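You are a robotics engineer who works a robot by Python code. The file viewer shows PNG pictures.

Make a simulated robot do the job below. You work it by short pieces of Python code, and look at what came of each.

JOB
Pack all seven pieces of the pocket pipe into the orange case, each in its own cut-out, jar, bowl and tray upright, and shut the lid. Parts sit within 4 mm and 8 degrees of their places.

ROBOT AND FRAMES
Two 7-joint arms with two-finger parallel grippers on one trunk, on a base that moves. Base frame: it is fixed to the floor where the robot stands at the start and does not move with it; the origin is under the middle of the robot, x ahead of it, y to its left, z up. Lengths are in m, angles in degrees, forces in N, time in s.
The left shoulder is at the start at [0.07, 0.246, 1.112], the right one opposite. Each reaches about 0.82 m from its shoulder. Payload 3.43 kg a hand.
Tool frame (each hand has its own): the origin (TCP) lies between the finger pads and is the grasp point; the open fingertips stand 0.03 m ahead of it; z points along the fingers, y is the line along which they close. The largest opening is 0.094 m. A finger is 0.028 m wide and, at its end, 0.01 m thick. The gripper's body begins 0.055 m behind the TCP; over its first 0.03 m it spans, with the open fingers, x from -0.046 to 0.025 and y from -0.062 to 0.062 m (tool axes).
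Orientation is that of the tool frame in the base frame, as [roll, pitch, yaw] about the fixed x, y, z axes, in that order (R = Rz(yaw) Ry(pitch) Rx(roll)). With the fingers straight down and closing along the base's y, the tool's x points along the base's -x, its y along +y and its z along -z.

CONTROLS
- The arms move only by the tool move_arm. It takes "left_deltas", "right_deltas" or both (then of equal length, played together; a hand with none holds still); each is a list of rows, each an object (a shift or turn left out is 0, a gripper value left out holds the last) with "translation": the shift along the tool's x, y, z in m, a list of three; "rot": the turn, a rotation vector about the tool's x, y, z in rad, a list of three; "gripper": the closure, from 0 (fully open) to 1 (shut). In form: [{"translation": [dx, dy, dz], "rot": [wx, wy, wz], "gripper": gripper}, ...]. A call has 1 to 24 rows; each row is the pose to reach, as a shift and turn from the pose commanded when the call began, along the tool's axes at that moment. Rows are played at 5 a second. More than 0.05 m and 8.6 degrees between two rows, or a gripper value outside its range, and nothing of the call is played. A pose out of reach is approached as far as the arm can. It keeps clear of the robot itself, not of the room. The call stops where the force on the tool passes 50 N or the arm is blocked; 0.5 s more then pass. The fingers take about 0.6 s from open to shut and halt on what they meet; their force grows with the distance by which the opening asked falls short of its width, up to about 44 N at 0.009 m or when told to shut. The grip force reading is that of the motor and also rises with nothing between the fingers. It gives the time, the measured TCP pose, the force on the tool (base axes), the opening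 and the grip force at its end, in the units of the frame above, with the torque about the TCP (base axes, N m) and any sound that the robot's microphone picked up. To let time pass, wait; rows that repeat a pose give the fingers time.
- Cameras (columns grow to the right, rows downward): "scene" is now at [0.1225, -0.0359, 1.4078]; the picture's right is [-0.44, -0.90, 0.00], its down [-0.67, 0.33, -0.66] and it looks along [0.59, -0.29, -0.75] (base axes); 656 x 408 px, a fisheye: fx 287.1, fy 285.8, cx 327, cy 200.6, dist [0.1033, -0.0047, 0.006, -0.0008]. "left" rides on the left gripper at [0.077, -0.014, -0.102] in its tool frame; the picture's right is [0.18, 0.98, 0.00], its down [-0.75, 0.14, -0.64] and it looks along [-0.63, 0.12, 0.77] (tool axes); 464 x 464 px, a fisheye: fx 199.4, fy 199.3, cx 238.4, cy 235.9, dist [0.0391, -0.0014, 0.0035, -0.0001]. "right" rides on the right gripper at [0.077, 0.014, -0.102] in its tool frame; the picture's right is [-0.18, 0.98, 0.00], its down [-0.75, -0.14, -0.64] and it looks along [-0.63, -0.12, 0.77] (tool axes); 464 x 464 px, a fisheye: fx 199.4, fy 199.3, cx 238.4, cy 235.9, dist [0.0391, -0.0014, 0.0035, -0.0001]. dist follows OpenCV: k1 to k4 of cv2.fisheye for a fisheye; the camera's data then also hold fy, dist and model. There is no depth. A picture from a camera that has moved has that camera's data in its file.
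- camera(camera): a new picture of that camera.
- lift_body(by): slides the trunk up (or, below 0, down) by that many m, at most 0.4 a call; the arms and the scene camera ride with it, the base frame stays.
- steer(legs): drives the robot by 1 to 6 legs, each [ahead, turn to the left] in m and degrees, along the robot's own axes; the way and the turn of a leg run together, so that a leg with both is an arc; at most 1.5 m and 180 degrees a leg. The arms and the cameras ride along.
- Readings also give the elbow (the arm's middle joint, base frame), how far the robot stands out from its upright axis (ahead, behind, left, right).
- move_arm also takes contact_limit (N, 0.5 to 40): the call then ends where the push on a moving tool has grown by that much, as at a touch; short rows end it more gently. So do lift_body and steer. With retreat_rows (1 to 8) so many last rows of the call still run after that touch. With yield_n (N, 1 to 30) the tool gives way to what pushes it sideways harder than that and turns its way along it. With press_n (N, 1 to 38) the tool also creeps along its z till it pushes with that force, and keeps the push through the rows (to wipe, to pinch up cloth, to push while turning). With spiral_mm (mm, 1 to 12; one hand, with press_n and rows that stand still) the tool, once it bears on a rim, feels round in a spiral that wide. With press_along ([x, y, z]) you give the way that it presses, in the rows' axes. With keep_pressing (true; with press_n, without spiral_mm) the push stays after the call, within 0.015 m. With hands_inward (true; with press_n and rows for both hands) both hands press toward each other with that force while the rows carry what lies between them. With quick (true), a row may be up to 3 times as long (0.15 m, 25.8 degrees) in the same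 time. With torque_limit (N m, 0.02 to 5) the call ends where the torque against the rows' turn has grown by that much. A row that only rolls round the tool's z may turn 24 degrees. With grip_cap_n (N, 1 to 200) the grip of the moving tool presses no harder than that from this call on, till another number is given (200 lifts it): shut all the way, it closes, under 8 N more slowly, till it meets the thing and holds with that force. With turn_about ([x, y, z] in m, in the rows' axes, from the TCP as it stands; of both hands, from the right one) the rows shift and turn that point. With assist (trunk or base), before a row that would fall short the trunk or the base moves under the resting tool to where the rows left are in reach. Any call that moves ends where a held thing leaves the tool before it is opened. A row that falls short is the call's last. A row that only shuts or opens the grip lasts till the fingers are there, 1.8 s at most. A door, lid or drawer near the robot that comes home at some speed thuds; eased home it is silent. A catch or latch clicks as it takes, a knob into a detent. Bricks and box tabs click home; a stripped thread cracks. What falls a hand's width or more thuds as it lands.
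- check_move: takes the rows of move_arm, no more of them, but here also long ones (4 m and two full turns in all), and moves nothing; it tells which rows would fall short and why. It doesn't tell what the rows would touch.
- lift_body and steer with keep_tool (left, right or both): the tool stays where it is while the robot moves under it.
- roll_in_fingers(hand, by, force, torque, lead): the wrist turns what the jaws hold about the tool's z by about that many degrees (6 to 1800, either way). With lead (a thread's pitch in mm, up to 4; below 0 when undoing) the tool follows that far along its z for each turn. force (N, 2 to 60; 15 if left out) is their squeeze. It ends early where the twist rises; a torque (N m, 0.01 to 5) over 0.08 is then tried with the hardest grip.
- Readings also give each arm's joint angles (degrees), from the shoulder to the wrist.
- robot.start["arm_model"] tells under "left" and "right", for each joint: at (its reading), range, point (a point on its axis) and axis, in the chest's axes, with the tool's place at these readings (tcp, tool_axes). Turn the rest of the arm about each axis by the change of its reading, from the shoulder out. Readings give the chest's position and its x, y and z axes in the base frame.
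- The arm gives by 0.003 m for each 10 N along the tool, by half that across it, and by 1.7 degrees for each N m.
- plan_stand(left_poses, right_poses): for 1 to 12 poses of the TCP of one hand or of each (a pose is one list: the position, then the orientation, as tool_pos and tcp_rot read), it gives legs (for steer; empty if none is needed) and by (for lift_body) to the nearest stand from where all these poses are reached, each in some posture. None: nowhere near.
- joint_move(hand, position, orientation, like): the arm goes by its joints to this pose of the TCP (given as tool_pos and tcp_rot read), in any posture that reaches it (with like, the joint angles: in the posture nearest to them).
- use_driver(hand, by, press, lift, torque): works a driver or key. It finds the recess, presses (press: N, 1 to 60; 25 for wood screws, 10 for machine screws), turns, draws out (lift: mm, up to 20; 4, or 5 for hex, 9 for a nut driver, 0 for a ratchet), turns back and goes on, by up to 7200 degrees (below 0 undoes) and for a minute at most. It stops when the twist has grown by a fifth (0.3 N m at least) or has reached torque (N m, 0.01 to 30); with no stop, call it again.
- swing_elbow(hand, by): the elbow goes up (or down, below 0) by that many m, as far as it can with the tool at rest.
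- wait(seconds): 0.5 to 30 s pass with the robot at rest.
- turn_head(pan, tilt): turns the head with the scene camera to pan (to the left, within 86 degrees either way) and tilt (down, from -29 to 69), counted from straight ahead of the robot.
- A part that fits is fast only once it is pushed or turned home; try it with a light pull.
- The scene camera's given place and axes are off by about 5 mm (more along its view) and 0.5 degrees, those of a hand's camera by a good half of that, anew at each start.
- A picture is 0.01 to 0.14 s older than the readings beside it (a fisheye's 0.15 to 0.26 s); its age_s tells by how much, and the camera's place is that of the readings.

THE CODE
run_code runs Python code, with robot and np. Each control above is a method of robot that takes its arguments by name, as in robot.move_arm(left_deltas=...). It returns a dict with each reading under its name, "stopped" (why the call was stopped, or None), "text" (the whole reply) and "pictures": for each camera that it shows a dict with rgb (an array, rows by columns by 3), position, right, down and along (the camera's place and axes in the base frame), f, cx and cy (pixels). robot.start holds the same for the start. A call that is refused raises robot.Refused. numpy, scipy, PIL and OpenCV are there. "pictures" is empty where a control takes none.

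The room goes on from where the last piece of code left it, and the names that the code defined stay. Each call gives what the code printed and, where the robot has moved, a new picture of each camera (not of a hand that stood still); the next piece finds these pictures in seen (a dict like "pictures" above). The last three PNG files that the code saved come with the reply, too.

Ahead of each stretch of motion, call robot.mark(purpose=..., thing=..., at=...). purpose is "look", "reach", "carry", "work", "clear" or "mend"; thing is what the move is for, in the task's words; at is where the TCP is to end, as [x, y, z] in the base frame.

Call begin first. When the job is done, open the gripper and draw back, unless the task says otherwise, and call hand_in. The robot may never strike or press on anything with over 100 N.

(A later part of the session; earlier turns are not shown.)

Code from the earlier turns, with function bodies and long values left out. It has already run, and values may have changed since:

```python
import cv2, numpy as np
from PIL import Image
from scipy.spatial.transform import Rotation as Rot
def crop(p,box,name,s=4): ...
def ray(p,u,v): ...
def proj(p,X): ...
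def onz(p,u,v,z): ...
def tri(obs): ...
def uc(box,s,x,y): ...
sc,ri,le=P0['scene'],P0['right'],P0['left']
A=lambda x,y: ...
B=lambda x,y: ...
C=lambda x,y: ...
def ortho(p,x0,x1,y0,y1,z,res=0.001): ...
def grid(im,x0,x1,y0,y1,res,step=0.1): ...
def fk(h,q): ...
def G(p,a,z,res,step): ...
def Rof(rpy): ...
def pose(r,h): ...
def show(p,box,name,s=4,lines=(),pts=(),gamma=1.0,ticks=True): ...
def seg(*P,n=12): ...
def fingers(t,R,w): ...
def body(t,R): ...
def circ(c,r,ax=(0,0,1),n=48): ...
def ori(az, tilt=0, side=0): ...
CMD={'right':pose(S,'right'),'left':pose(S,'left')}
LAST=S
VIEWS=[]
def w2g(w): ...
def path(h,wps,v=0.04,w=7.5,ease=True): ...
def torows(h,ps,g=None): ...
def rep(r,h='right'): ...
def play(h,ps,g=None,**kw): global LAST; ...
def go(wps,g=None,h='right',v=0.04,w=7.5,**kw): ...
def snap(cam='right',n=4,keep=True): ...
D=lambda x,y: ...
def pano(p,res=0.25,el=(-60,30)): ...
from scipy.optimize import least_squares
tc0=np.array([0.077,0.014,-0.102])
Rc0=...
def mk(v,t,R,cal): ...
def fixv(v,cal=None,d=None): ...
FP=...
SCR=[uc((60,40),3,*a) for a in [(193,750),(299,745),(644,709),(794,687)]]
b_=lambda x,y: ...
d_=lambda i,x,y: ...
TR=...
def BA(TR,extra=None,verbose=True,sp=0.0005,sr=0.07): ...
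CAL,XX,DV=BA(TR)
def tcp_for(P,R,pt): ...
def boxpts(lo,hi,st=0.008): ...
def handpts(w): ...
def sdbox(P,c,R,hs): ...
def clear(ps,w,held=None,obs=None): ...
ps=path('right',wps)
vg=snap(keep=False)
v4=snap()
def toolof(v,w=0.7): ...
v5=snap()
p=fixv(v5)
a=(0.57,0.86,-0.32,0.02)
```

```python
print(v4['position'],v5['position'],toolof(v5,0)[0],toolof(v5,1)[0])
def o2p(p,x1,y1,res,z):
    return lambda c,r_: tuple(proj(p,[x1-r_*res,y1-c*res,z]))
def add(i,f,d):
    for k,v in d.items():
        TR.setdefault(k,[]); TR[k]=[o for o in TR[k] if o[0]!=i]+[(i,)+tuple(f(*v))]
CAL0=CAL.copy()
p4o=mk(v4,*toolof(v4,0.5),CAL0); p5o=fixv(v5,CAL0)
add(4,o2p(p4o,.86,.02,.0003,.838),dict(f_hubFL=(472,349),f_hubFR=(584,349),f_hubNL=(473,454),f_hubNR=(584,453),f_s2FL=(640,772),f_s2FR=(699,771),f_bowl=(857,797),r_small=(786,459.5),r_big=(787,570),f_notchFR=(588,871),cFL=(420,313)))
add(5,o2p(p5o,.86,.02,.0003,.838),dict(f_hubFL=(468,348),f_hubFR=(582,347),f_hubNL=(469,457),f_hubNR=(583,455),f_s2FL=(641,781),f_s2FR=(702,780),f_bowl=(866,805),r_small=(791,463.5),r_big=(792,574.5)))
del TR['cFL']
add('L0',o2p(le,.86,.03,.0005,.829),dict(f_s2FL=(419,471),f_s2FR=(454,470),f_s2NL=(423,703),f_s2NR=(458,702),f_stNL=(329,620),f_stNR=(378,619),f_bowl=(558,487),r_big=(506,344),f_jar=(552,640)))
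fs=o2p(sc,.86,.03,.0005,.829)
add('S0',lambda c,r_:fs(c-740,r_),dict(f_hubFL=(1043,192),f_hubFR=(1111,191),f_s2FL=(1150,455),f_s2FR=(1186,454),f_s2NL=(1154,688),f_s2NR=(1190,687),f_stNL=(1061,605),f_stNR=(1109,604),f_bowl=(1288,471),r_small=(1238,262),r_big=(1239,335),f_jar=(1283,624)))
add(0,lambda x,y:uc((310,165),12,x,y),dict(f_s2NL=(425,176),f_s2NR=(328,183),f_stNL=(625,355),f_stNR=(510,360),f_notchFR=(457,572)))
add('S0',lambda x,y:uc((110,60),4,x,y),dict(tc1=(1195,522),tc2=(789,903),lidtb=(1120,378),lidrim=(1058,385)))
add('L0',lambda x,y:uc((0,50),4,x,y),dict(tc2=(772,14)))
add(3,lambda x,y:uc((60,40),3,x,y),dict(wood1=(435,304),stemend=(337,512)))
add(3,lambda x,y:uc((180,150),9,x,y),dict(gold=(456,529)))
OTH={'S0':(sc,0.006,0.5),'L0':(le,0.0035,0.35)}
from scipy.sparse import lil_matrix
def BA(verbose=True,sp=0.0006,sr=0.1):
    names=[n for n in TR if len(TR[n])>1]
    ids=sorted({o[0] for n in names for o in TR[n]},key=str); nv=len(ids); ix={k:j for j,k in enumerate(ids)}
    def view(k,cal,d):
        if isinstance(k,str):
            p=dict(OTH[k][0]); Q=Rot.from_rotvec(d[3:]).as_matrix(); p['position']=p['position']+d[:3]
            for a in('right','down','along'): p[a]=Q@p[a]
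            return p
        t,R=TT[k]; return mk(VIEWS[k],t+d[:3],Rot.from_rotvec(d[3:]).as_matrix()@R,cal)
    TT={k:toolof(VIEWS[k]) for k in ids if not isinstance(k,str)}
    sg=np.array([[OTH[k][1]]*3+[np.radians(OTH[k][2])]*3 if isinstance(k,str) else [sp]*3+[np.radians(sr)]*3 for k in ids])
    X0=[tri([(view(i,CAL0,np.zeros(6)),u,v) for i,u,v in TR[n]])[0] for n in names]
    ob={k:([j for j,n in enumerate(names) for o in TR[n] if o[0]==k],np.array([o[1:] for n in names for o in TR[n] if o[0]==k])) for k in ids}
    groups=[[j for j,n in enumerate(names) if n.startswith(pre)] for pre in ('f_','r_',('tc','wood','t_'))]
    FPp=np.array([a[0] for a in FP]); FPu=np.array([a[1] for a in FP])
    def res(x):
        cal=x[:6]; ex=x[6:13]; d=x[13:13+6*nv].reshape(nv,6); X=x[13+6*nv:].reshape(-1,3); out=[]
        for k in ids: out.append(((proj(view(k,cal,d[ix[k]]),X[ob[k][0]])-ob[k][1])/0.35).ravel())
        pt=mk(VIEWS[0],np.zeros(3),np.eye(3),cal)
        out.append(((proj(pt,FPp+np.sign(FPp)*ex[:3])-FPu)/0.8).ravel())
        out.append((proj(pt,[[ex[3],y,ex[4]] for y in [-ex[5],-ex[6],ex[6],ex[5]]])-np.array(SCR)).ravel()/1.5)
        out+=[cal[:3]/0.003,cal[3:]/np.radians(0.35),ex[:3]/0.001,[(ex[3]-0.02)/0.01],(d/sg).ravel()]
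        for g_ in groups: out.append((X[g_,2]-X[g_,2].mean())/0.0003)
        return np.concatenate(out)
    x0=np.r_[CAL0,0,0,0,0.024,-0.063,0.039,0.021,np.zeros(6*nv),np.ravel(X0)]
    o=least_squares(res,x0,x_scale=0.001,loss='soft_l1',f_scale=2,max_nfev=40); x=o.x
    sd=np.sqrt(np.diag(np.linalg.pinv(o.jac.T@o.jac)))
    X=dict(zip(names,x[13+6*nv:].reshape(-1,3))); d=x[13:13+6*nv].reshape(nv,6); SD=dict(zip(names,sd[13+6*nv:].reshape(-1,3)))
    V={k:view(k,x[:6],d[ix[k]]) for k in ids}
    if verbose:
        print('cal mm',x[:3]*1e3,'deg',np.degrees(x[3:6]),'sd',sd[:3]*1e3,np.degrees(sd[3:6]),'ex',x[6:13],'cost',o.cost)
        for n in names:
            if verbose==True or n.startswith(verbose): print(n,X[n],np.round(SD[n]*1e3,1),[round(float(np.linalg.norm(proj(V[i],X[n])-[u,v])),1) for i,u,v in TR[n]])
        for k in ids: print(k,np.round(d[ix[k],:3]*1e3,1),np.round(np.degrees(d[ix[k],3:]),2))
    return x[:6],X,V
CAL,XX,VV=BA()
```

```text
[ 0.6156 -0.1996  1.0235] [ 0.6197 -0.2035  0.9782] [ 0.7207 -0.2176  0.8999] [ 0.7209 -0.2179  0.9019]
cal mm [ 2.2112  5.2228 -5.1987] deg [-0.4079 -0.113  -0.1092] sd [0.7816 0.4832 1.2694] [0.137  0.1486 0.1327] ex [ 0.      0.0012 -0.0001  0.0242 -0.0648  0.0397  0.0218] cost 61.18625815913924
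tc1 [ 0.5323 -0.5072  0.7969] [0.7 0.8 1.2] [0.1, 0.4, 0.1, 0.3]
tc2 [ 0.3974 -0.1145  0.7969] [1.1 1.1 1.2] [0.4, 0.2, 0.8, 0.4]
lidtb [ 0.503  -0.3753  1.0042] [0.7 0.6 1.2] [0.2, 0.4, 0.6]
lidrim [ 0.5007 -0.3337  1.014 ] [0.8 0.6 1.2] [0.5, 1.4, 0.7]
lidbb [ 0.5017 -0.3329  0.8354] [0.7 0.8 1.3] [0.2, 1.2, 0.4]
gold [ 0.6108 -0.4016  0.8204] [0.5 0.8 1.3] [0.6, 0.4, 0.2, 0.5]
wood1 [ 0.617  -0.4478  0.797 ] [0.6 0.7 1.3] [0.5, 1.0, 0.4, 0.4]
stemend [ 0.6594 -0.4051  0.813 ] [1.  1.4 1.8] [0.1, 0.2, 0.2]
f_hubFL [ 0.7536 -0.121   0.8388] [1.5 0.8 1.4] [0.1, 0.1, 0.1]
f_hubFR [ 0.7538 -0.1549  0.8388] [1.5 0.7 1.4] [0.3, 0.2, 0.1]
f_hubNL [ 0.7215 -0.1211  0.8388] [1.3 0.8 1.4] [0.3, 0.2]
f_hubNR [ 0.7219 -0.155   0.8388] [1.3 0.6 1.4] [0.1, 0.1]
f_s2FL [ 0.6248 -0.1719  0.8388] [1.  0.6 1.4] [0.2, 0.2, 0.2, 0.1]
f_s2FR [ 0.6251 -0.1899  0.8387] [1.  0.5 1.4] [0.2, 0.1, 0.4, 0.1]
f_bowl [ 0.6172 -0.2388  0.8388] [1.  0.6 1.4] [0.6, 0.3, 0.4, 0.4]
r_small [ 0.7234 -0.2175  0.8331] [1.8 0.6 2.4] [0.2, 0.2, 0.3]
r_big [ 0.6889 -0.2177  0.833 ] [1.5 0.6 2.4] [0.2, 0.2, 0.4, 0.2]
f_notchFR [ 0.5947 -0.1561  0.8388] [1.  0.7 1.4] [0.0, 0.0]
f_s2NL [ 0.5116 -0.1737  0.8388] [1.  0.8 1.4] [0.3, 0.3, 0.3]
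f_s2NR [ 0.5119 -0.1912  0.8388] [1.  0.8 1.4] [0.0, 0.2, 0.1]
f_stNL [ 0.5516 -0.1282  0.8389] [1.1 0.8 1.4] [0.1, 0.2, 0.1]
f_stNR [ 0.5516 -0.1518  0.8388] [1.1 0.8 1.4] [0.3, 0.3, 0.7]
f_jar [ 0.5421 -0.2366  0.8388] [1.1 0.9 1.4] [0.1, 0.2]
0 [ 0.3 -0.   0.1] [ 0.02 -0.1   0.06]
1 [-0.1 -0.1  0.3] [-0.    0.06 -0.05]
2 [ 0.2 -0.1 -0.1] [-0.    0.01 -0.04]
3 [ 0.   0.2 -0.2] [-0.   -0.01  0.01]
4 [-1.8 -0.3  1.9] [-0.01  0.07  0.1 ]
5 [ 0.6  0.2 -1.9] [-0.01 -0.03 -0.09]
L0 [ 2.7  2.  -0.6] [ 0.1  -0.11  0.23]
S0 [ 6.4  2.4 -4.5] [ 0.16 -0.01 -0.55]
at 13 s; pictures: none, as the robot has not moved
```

```python
for sp in (0.0006,0.0012):
    CAL,XX,VV=BA(verbose=('r_','gold','tc1','f_bowl'),sp=sp,sr=0.12)
    t3,R3=VV[3]['tool']; gt=R3.T@(XX['gold']-t3); gt[1]=0
    t5,R5=VV[5]['tool']; G5=t5+R5@gt
    print('gold top in tool',gt,'now',G5,'hole-gold',XX['r_small']-G5)
p=VV[5]
show(p,(200,145,260,225),'a.png',12,[circ(G5,0.0085),circ(G5-[0,0,0.0215],0.0085),circ(XX['r_small'],0.0098),circ(XX['r_small']-[0,0,0.022],0.0098)],gamma=0.7)
```

```text
cal mm [ 2.1744  5.2549 -5.1959] deg [-0.3974 -0.1013 -0.1022] sd [0.7901 0.4966 1.2718] [0.1425 0.1548 0.1364] ex [ 0.      0.0012 -0.0001  0.0241 -0.0648  0.0397  0.0218] cost 60.3759615553304
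tc1 [ 0.5323 -0.5071  0.797 ] [0.7 0.8 1.2] [0.2, 0.4, 0.1, 0.3]
gold [ 0.6108 -0.4016  0.8204] [0.5 0.8 1.3] [0.6, 0.5, 0.2, 0.5]
f_bowl [ 0.6172 -0.2388  0.8388] [1.  0.6 1.4] [0.6, 0.3, 0.4, 0.4]
r_small [ 0.7234 -0.2175  0.8331] [1.8 0.6 2.4] [0.2, 0.2, 0.3]
r_big [ 0.6889 -0.2177  0.833 ] [1.5 0.6 2.4] [0.2, 0.2, 0.4, 0.2]
0 [ 0.2 -0.   0.1] [ 0.03 -0.13  0.07]
1 [-0.1 -0.   0.3] [ 0.    0.08 -0.06]
2 [ 0.2 -0.1 -0.1] [-0.    0.01 -0.06]
3 [ 0.   0.2 -0.2] [-0.   -0.02  0.01]
4 [-1.7 -0.3  1.9] [-0.01  0.1   0.12]
5 [ 0.5  0.2 -1.8] [-0.01 -0.04 -0.1 ]
L0 [ 2.7  2.  -0.7] [ 0.09 -0.11  0.23]
S0 [ 6.6  2.5 -4.6] [ 0.16 -0.01 -0.55]
gold top in tool [0.0018 0.     0.0209] now [ 0.7251 -0.2176  0.8788] hole-gold [-0.0017  0.0001 -0.0458]
cal mm [ 2.1525  5.2357 -5.059 ] deg [-0.3848 -0.0994 -0.1428] sd [0.9083 0.5712 1.4201] [0.1638 0.1785 0.1606] ex [ 0.      0.0011 -0.      0.024  -0.0646  0.0397  0.0219] cost 51.585448078537326
tc1 [ 0.5325 -0.5073  0.7967] [0.9 1.  1.5] [0.2, 0.4, 0.1, 0.3]
gold [ 0.611  -0.4015  0.82  ] [0.8 0.9 1.5] [0.6, 0.4, 0.2, 0.4]
f_bowl [ 0.617  -0.239   0.8386] [1.2 0.8 1.7] [0.4, 0.3, 0.4, 0.3]
r_small [ 0.7237 -0.2176  0.8325] [2.1 0.9 2.6] [0.2, 0.1, 0.3]
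r_big [ 0.689  -0.2179  0.8324] [1.7 0.8 2.6] [0.2, 0.1, 0.4, 0.1]
0 [ 0.4 -0.1  0. ] [ 0.02 -0.1   0.09]
1 [-0.2 -0.2  0.7] [-0.01  0.07 -0.05]
2 [ 0.4 -0.3 -0.1] [ 0.    0.02 -0.06]
3 [ 0.3  0.4 -0.7] [-0.   -0.02  0.01]
4 [-2.3 -0.3  2.6] [-0.02  0.05  0.11]
5 [ 0.3  0.2 -1.7] [ 0.01 -0.03 -0.1 ]
L0 [ 2.5  2.  -0.8] [ 0.09 -0.1   0.24]
S0 [ 6.1  2.2 -4.6] [ 0.15 -0.01 -0.51]
gold top in tool [0.0019 0.     0.0208] now [ 0.7248 -0.2176  0.879 ] hole-gold [-0.0011  0.     -0.0466]
at 13 s; pictures: a.png
```

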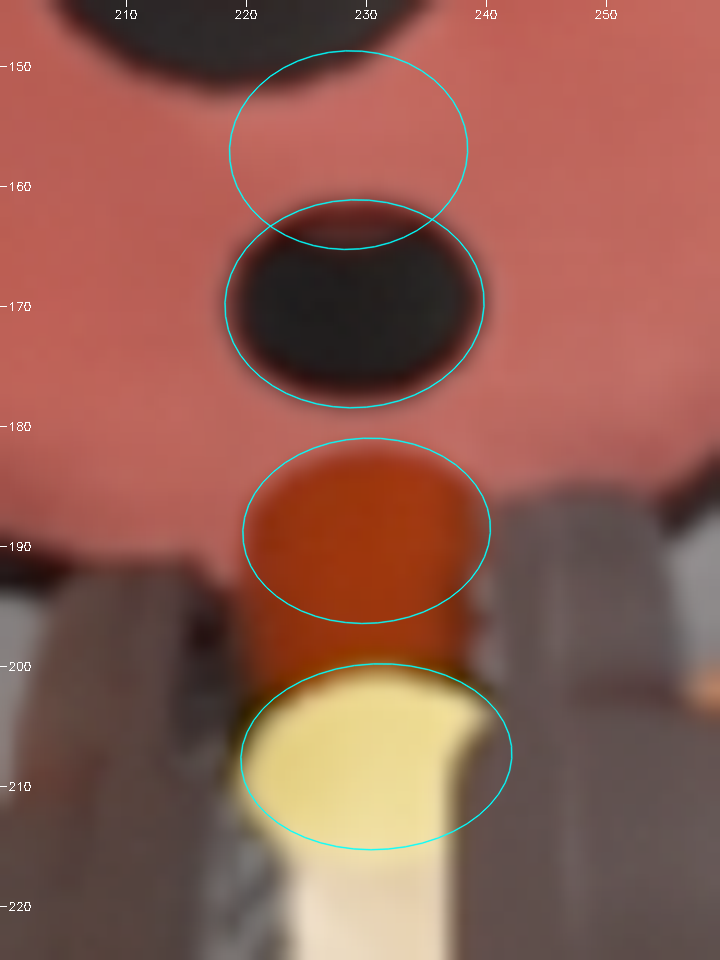

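```python
def rel(d,h='right'): return (CMD[h][0]+np.array(d),CMD[h][1])
r=go([rel([-0.0018,0.0002,-0.022])],v=0.012)
v6=snap()
print(v6['position'])
show(v6,(200,145,260,225),'a.png',12,gamma=0.7)
p=fixv(v6)
a=(0.57,0.86,-0.32,0.02)
Image.fromarray(grid(ortho(p,*a,0.8387,0.0003),*a,0.0003,0.05)).save('b.png')
```

```text
t 13.6 stopped: None | pos [0.7215, -0.2172, 0.8789] rot [179.9, 15.1, 179.6] F [-1.2, 0.0, -0.4] T [0.0, 0.01, 0.0] w 0.0167 gf 17.0
   q [107.0, -9.3, -15.8, 42.2, 37.1, -60.3, 12.0] elbow [0.3552, -0.2086, 1.1687] base [0.0015, 0.0028, 0.0] chest [0.0003, 0.0009, 1.1118]
   extra {"right joints allow a turn about the tool's z of": [160.0, -200.0]}
   err mm [ 2.6 -0.6  0.4] deg [ 0.1  -0.1  -0.37]
[ 0.6191 -0.2042  0.9562]
at 14 s; pictures: scene, right, a.png, b.png
```

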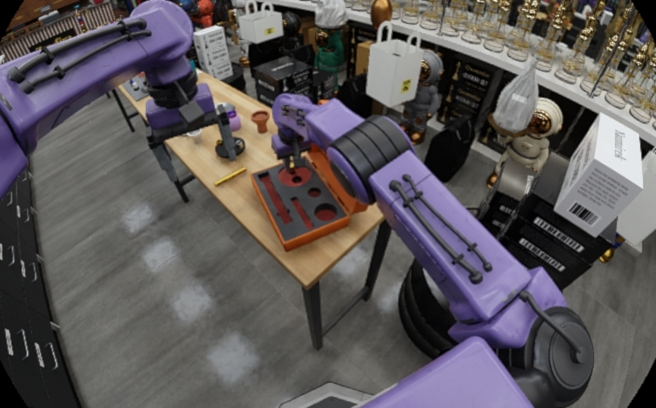

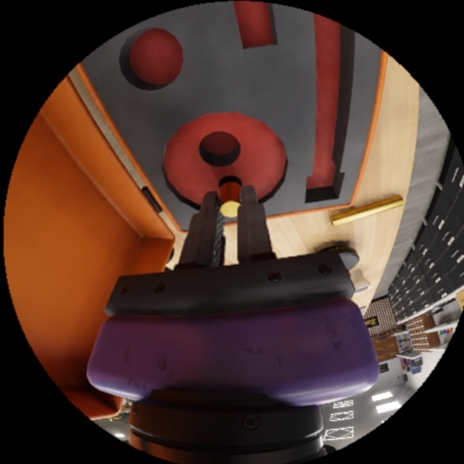

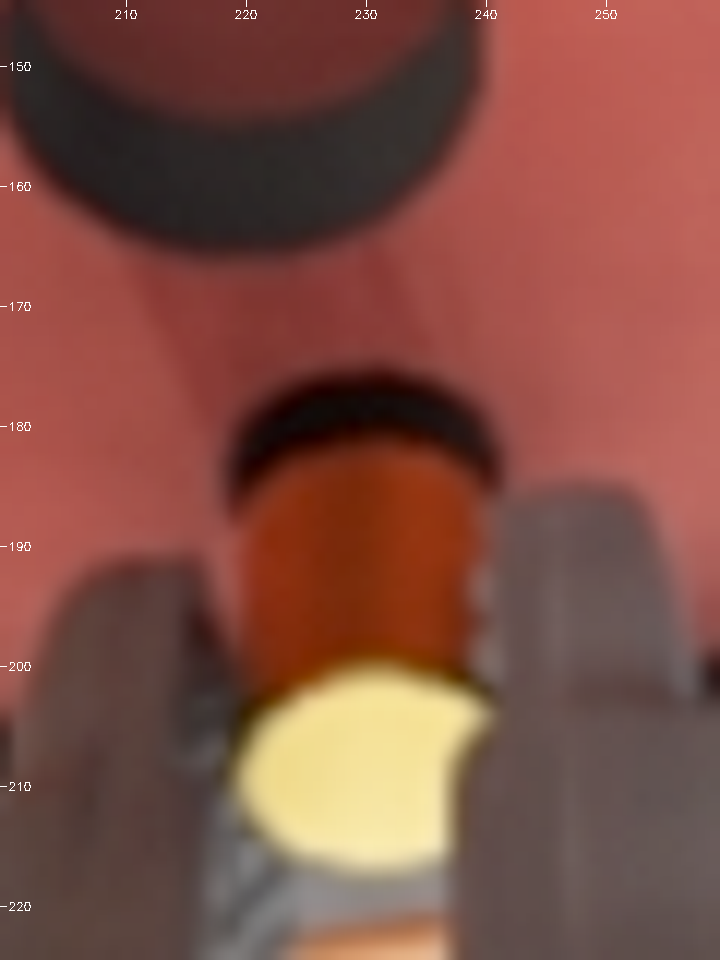

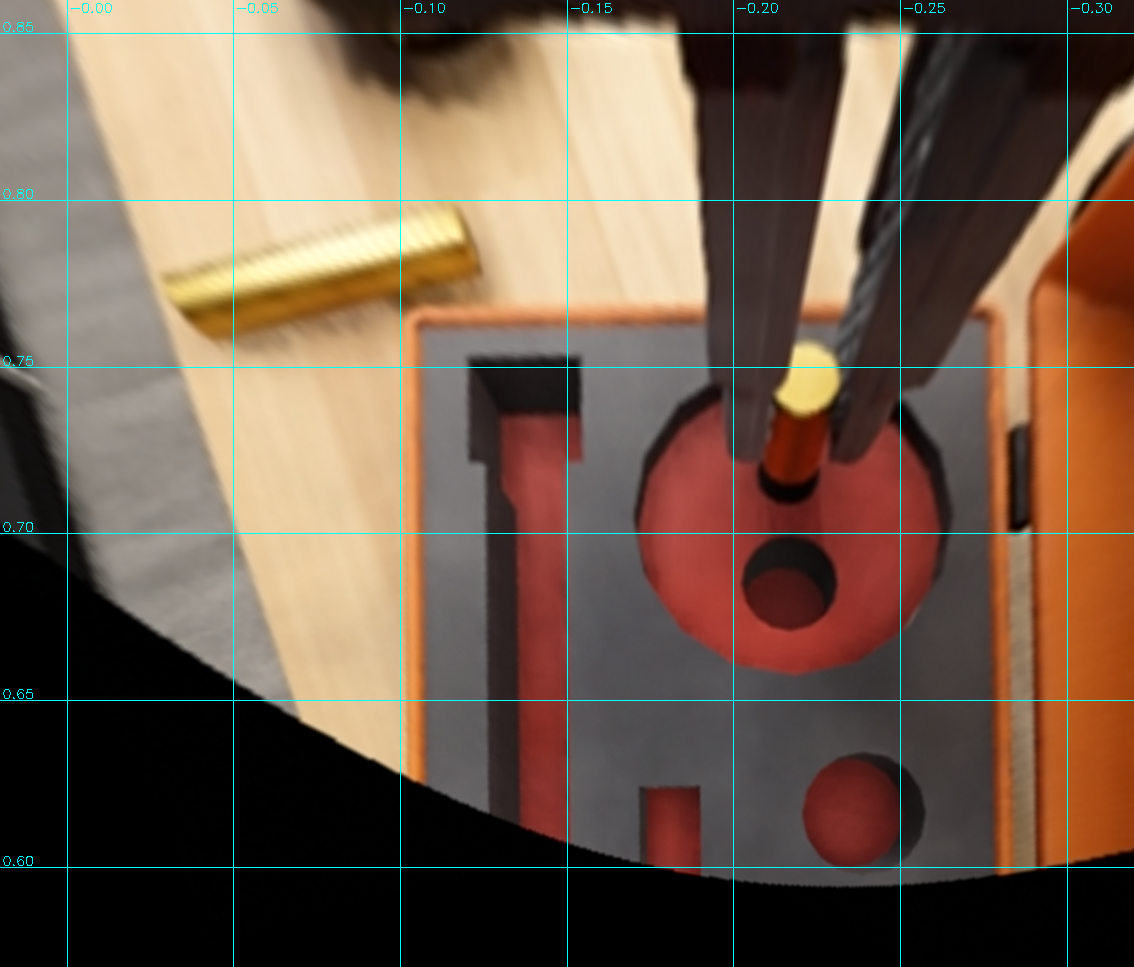

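```python
r=play('right',[rel([-0.0018,0.0002,-0.0005]),rel([-0.0018,0.0002,-0.003]),rel([-0.0018,0.0002,-0.006]),rel([-0.0018,0.0002,-0.009]),rel([-0.0018,0.0002,-0.012]),rel([-0.0018,0.0002,-0.014])],contact_limit=3)
v7=snap()
print(v7['position'])
show(v7,(200,145,260,225),'a.png',12,gamma=0.7)
```

```text
t 15.1 stopped: stopped in row 5 (right hand): the force on the tool changed by as much as was asked; the commanded pose now lies on the row's line, as far along as the tool got | pos [0.7186, -0.2174, 0.8732] rot [179.8, 15.1, 179.6] F [0.0, 0.6, 0.6] T [0.03, 0.0, 0.03] w 0.0167 gf 16.4
   q [106.7, -9.4, -15.6, 42.7, 36.8, -59.5, 11.7] elbow [0.3535, -0.2045, 1.1671] base [0.0015, 0.0028, 0.0] chest [0.0004, 0.0008, 1.1117]
   extra {"right joints allow a turn about the tool's z of": [160.0, -200.0], 'stopped in row 5 (right hand)': "the force on the tool changed by as much as was asked; the commanded pose now lies on the row's line, as far along as the tool got"}
   err mm [0. 0. 0.] deg [0. 0. 0.]
[ 0.6186 -0.2023  0.9505]
at 15 s; pictures: scene, right, a.png
```

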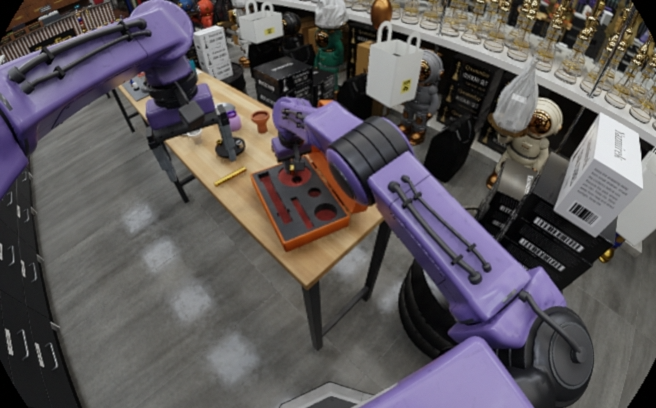

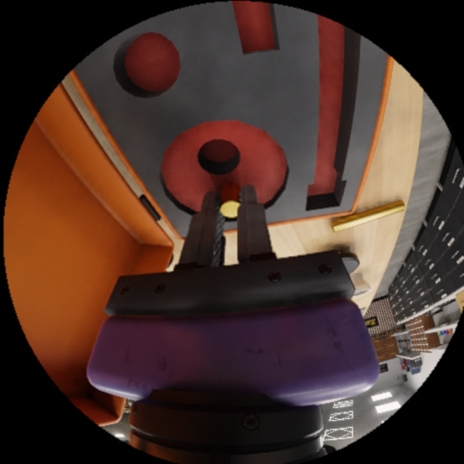

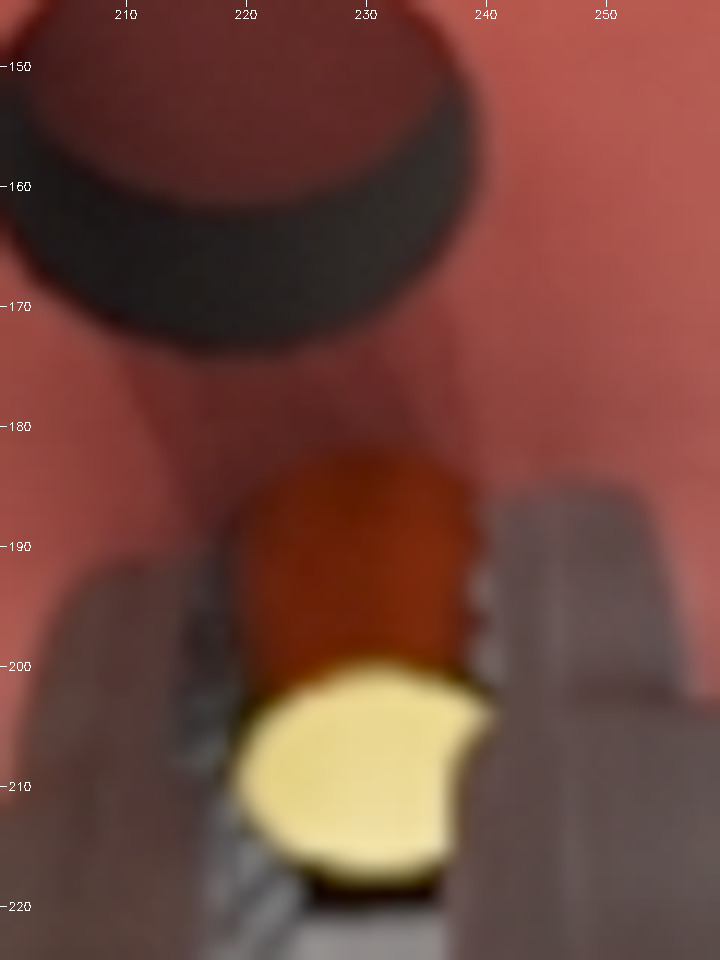

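```python
r=play('right',[rel([0.002,0,0.001]),rel([0.0034,0,0.001])])
v8=snap()
show(v8,(200,145,260,225),'a.png',12,gamma=0.7)
```

```text
t 15.8 stopped: None | pos [0.7217, -0.2164, 0.8748] rot [179.8, 15.1, 179.6] F [-0.3, 0.5, -0.4] T [0.0, 0.01, -0.01] w 0.0167 gf 17.0
   q [106.2, -9.3, -15.7, 41.5, 36.8, -60.2, 12.3] elbow [0.3529, -0.2081, 1.164] base [0.0015, 0.0028, 0.0] chest [0.0004, 0.0008, 1.1118]
   extra {"right joints allow a turn about the tool's z of": [160.0, -200.0]}
   err mm [-0.3  1.   0.6] deg [0. 0. 0.]
at 16 s; pictures: scene, a.png
```

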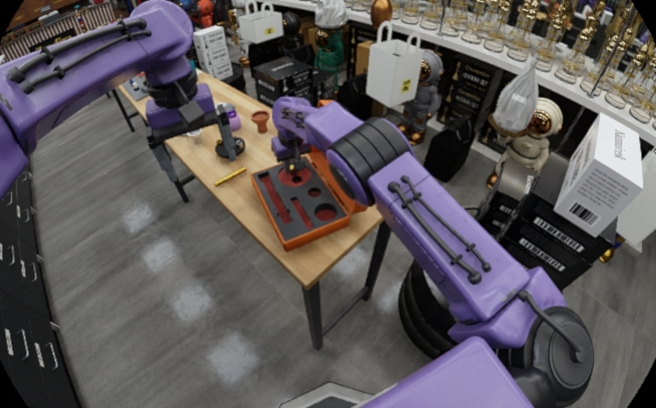

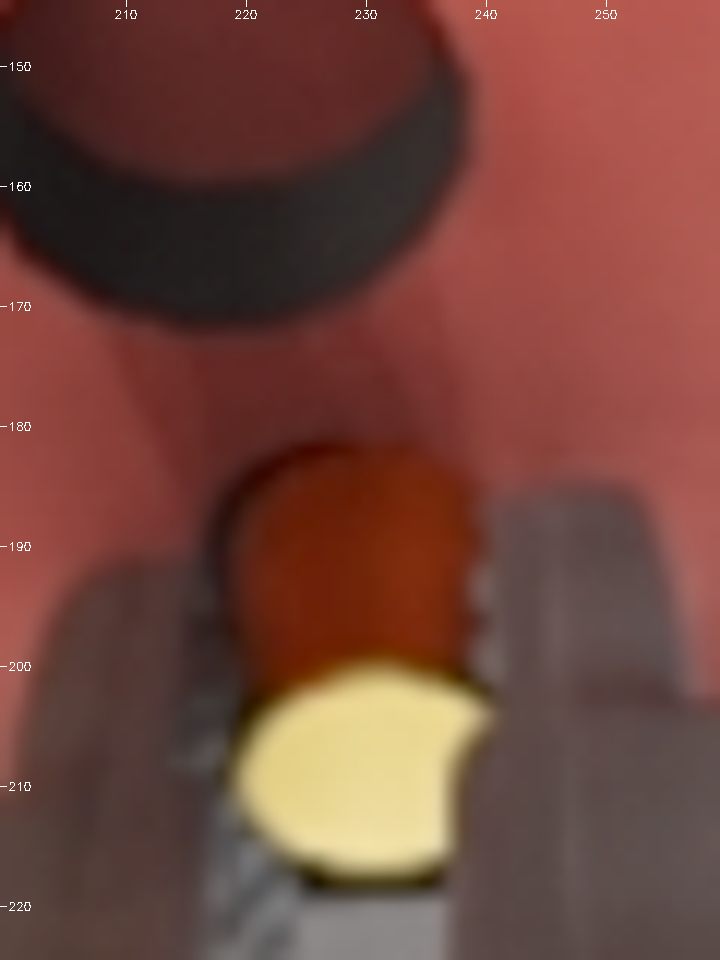

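```python
d=np.array([0.0012,-0.0018,0])
r=play('right',[rel(d),rel(d+[0,0,-0.001]),rel(d+[0,0,-0.003]),rel(d+[0,0,-0.006]),rel(d+[0,0,-0.009]),rel(d+[0,0,-0.012])],contact_limit=3)
v9=snap()
show(v9,(200,145,260,225),'a.png',12,gamma=0.7)
```

```text
t 17.8 stopped: stopped in row 6 (right hand): the force on the tool changed by as much as was asked; the commanded pose now lies on the row's line, as far along as the tool got | pos [0.7221, -0.2176, 0.8647] rot [179.9, 15.1, 179.6] F [-0.5, -0.5, 0.3] T [-0.03, -0.01, -0.01] w 0.0167 gf 16.9
   q [104.5, -8.8, -15.7, 39.8, 36.5, -60.0, 12.4] elbow [0.3545, -0.2112, 1.1548] base [0.0015, 0.0028, 0.0] chest [0.0002, 0.0008, 1.1117]
   extra {"right joints allow a turn about the tool's z of": [160.0, -200.0], 'stopped in row 6 (right hand)': "the force on the tool changed by as much as was asked; the commanded pose now lies on the row's line, as far along as the tool got"}
   err mm [0. 0. 0.] deg [0. 0. 0.]
at 18 s; pictures: scene, right, a.png
```

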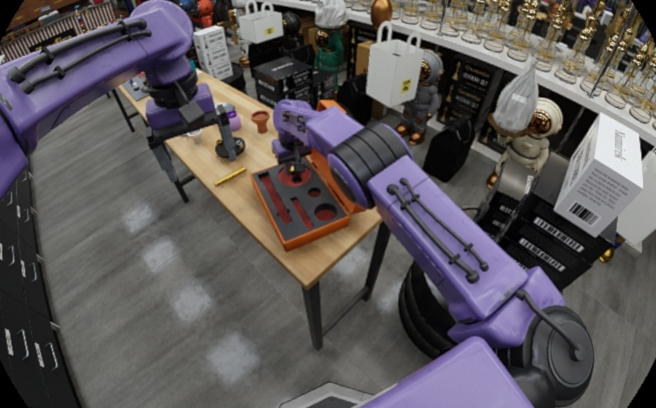

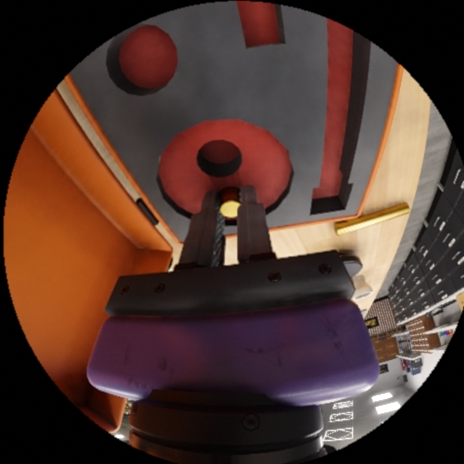

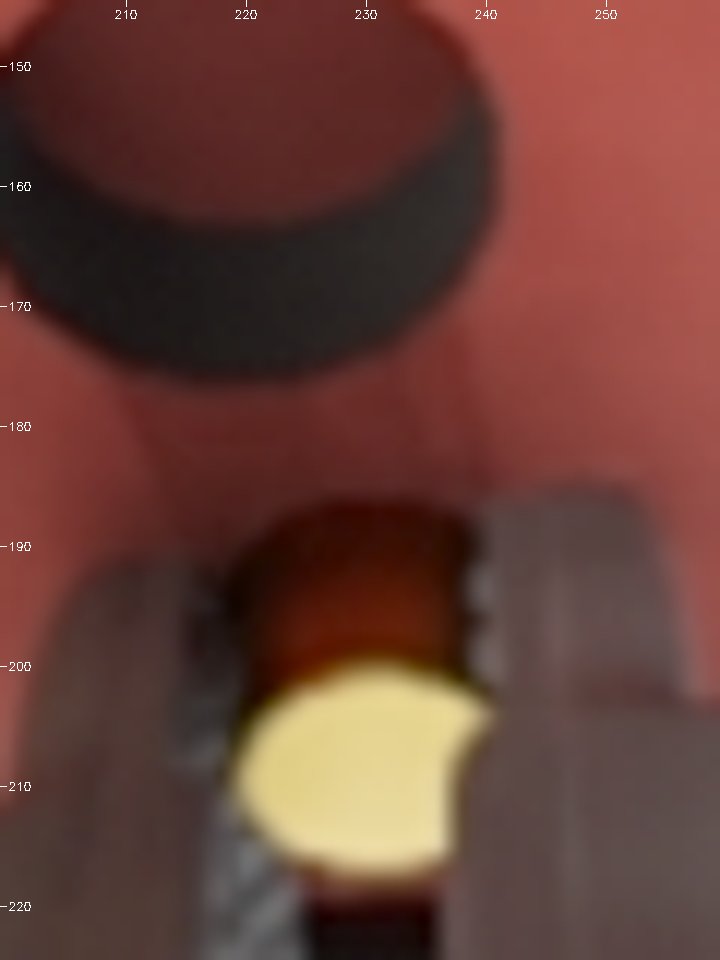

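```python
home=np.array([0.50,-0.22,1.09])
robot.mark(purpose='clear',thing='small gold piece of the pipe',at=home.tolist())
ps=[rel([0,0,0.0005]),rel([0,0,0.001])]+path('right',[rel([-0.005,0,0.05]),([0.66,-0.205,0.99],ori(180,8))])
r=play('right',ps,w2g(0.034))
v10=snap()
show(v10,(110,20,400,280),'a.png',4,gamma=0.8)
S0=VV['S0']
for n,o,z in [('white',A(340,295),0.835),('tray',A(465,195),0.81),('jar',A(495,268),0.797),('bowl',A(610,283),0.797),('green',A(662,340),0.803),('disc',A(480,350),0.807),('tubeA',A(420,498),0.803),('tubeB',A(543,435),0.803)]:
    print(n,onz(S0,*o[1:],z))
```

```text
t 20.0 stopped: None | pos [0.662, -0.2085, 0.9895] rot [-179.9, 7.7, -179.7] F [0.9, -0.2, 0.8] T [-0.01, 0.02, -0.01] w 0.034 gf 0.1
   q [128.2, -11.6, -11.2, 59.7, 37.9, -73.4, 16.2] elbow [0.3116, -0.1962, 1.2652] base [0.0015, 0.0028, 0.0] chest [0.0006, 0.0008, 1.1118]
   extra {"right joints allow a turn about the tool's z of": [120.0, -230.0]}
   err mm [ 2.  -3.5 -0.5] deg [-0.1   0.3   0.29]
white [1.0817 0.0217 0.835 ]
tray [ 1.2424 -0.1247  0.81  ]
jar [ 1.1074 -0.1238  0.797 ]
bowl [ 1.025  -0.2157  0.797 ]
green [ 0.9101 -0.2279  0.803 ]
disc [ 0.9703 -0.0805  0.807 ]
tubeA [0.8156 0.0048 0.803 ]
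tubeB [ 0.8392 -0.1017  0.803 ]
at 20 s; pictures: scene, right, a.png
```

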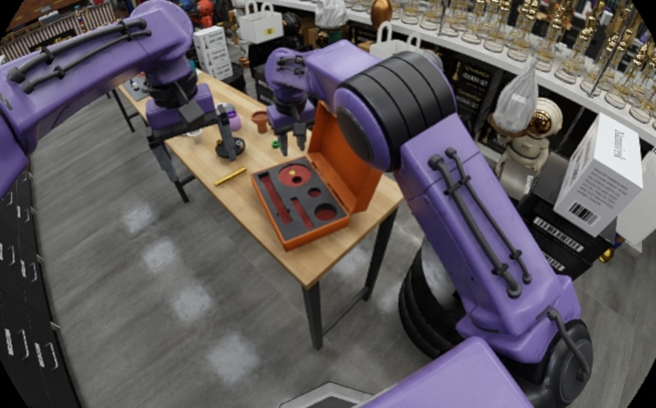

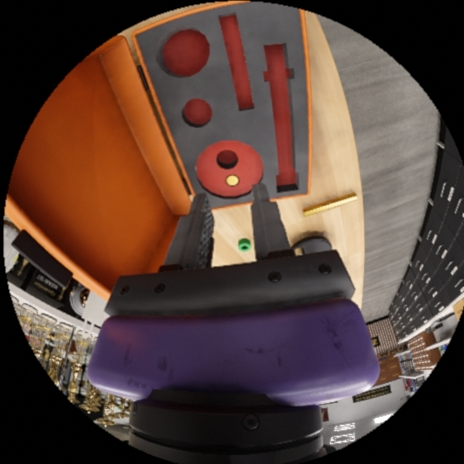

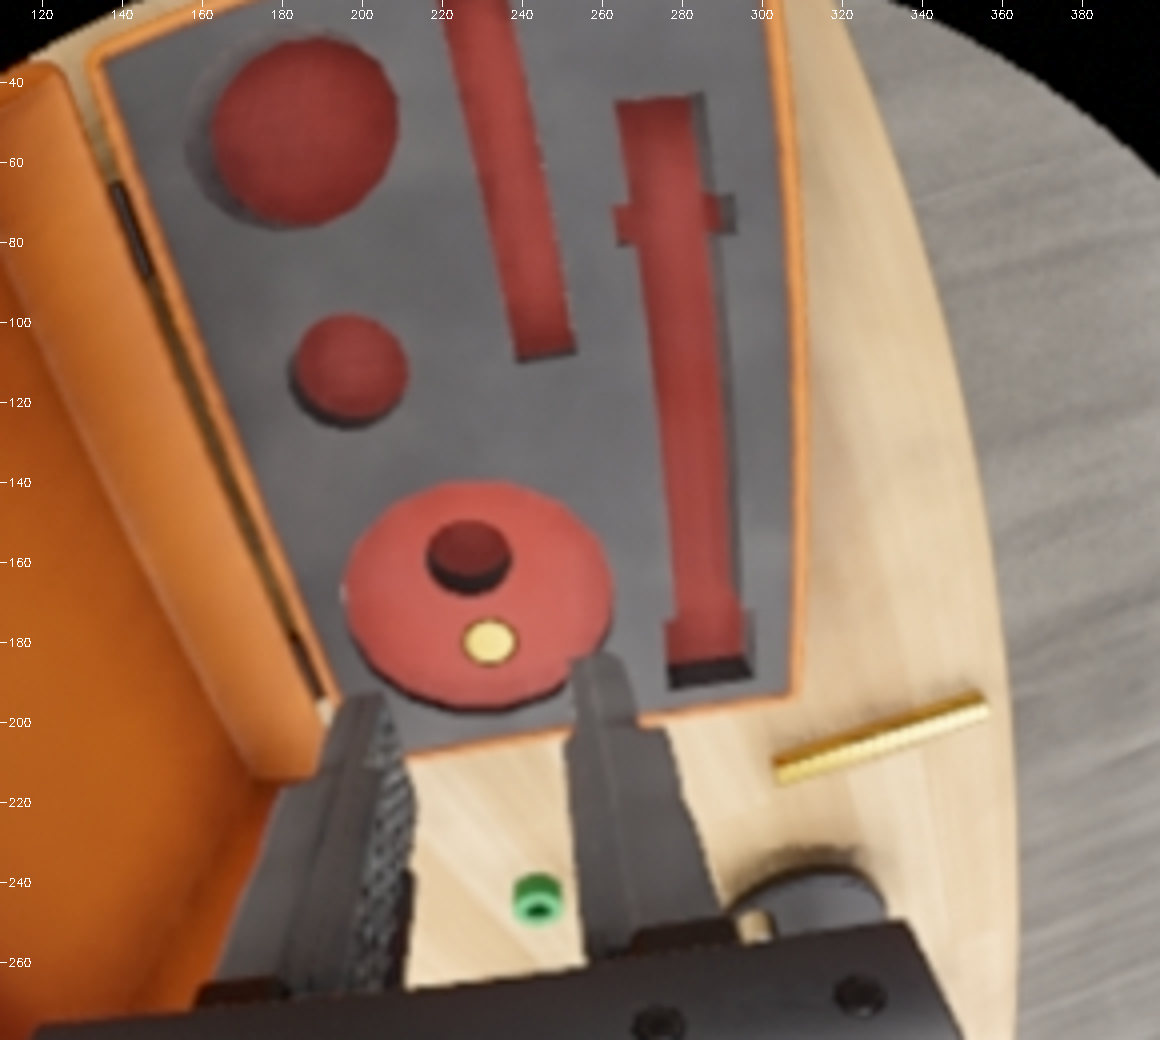

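```python
p10o=fixv(v10)
a=(0.48,0.95,-0.32,0.03)
Image.fromarray(grid(ortho(p10o,*a,0.8387,0.00033),*a,0.00033,0.05)).save('a.png')
def drive(legs,st=(0.0015,0.0028,0.0),n=20):
    x,y,h=st; h=np.radians(h); out=[]
    for L,T in legs:
        for i in range(n):
            dh=np.radians(T)/n; x+=L/n*np.cos(h+dh/2); y+=L/n*np.sin(h+dh/2); h+=dh; out.append((x,y,np.degrees(h)))
    return np.array(out)
mkl=lambda z:[[0.0,52.0],[z[0],-34.0],[z[1],-56.0]]
o=least_squares(lambda z:drive(mkl(z))[-1,:2]-[0.906,0.417],[0.6,0.4]); legs=mkl(o.x); print(legs)
D_=drive(legs)
for x,y,h in D_[::5]:
    print(round(x,2),round(y,2),round(h),'leg dist %.3f'%np.hypot(x-0.42,y+0.14),'edge %.3f'%(-0.326*x+0.946*y+0.24),'lefthand n %.2f'%(-0.326*x+0.946*y+0.6*np.sin(np.radians(h-19))))
```

```text
[[0.0, 52.0], [np.float64(0.810806183370405), -34.0], [np.float64(0.26422843664202106), -56.0]]
0.0 0.0 3 leg dist 0.442 edge 0.242 lefthand n -0.17
0.0 0.0 16 leg dist 0.442 edge 0.242 lefthand n -0.03
0.0 0.0 29 leg dist 0.442 edge 0.242 lefthand n 0.10
0.0 0.0 42 leg dist 0.442 edge 0.242 lefthand n 0.23
0.03 0.03 50 leg dist 0.430 edge 0.264 lefthand n 0.34
0.17 0.18 42 leg dist 0.408 edge 0.356 lefthand n 0.35
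0.33 0.3 33 leg dist 0.453 edge 0.420 lefthand n 0.33
0.51 0.4 25 leg dist 0.549 edge 0.456 lefthand n 0.28
0.67 0.46 15 leg dist 0.654 edge 0.462 lefthand n 0.18
0.73 0.47 1 leg dist 0.690 edge 0.449 lefthand n 0.03
0.8 0.47 -13 leg dist 0.716 edge 0.422 lefthand n -0.13
0.86 0.45 -27 leg dist 0.733 edge 0.380 lefthand n -0.29
at 20 s; pictures: a.png
```

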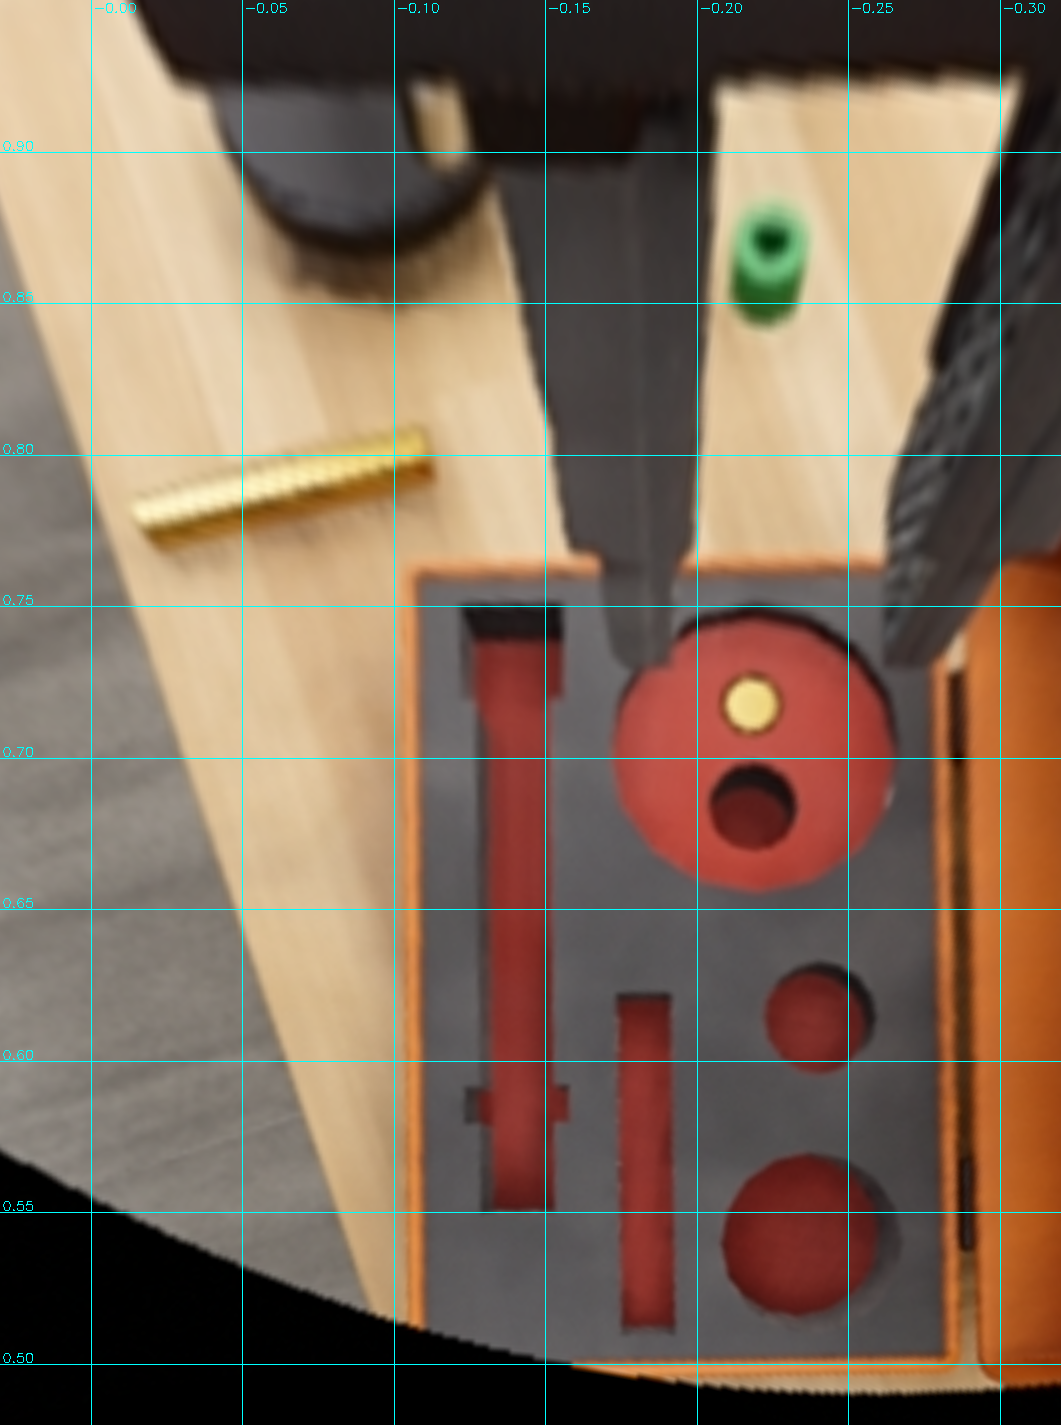

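```python
i10=[i for i,v in enumerate(VIEWS) if v is v10][0]
add(i10,o2p(p10o,.95,.03,.00033,.8387),dict(f_hubFL=(460,604),f_hubFR=(563,603),f_hubNL=(462,697),f_hubNR=(564,697),f_s2FL=(616,994),f_s2FR=(670,993),f_s2NL=(622,1334),f_s2NR=(676,1333),f_stNL=(482,1211),f_stNR=(555,1210),f_notchFR=(569,1085),f_bowl=(820,1018),r_small=(751,704),r_big=(753,807),f_jar=(812,1242)))
def sync(h='right'): CMD[h]=pose(LAST,h)
sync()
home=np.array([0.40,-0.32,1.09])
robot.mark(purpose='clear',thing='small gold piece of the pipe',at=home.tolist())
ps=path('right',[([0.53,-0.235,1.07],ori(180,3)),(home,ori(170,0))]); clear(ps,0.034)
r=play('right',ps)
robot.mark(purpose='reach',thing='gold tube of the pipe',at=[1.024,-0.08,1.09])
r=robot.steer(legs=[[float(a),float(b)] for a,b in legs]); LAST=r; rep(r); sync(); sync('left')
print(r['left_tool_pos'])
```

```text
lid [74, 81, 79, 75, 67, 54, 55, 79, 93]
t 24.0 stopped: None | pos [0.3998, -0.3151, 1.088] rot [179.6, 0.5, 170.3] F [0.9, -0.2, -1.0] T [0.06, -0.02, 0.01] w 0.034 gf 0.2
   q [153.8, 72.0, 49.3, 118.2, -21.6, -124.5, 95.2] elbow [0.1341, -0.5157, 1.2008] base [0.0015, 0.0028, 0.0] chest [0.0002, -0.0002, 1.1142]
   extra {"right joints allow a turn about the tool's z of": [80.0, -300.0]}
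   err mm [-0.2  4.9 -2. ] deg [ 0.31 -0.56  0.3 ]
t 33.9 stopped: None | pos [1.0051, -0.0764, 1.0882] rot [179.8, 0.2, 131.4] F [-0.5, 0.1, 0.9] T [0.02, -0.02, 0.0] w 0.034 gf 0.1
   q [154.1, 71.7, 48.8, 118.1, -21.4, -124.5, 95.6] elbow [0.6762, -0.0701, 1.2067] base [0.8886, 0.4146, -38.3] chest [0.8895, 0.4182, 1.1137]
[1.3101, 0.08, 1.1227]
at 34 s; pictures: scene, right, left
```

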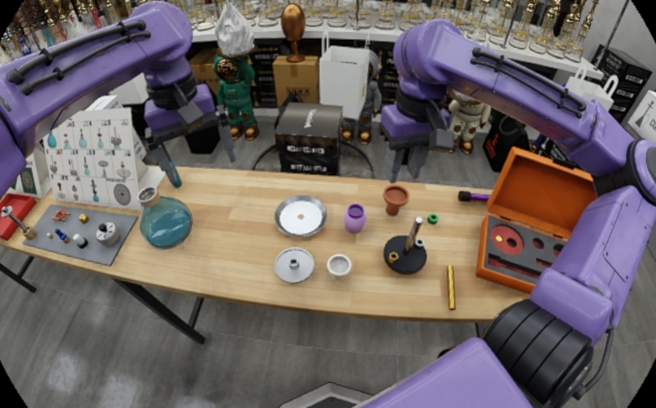

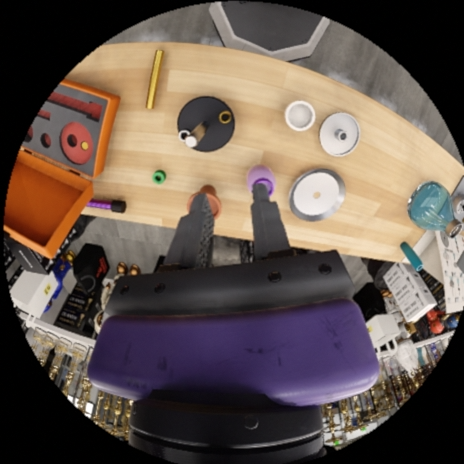

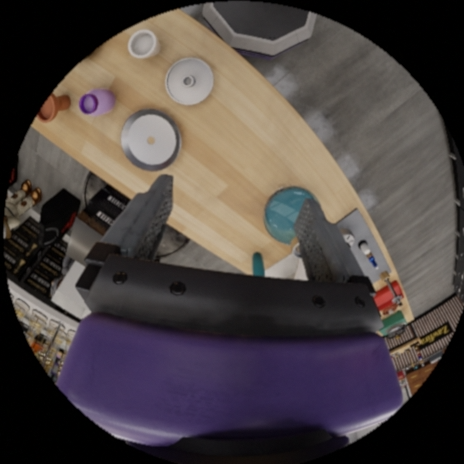

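```python
v11=snap(); s11=snap('scene'); l11=snap('left')
show(s11,(260,170,480,320),'a.png',6)
show(v11,(130,35,360,235),'b.png',5)
show(l11,(25,15,225,180),'c.png',6)
```

```text
at 34 s; pictures: a.png, b.png, c.png
```

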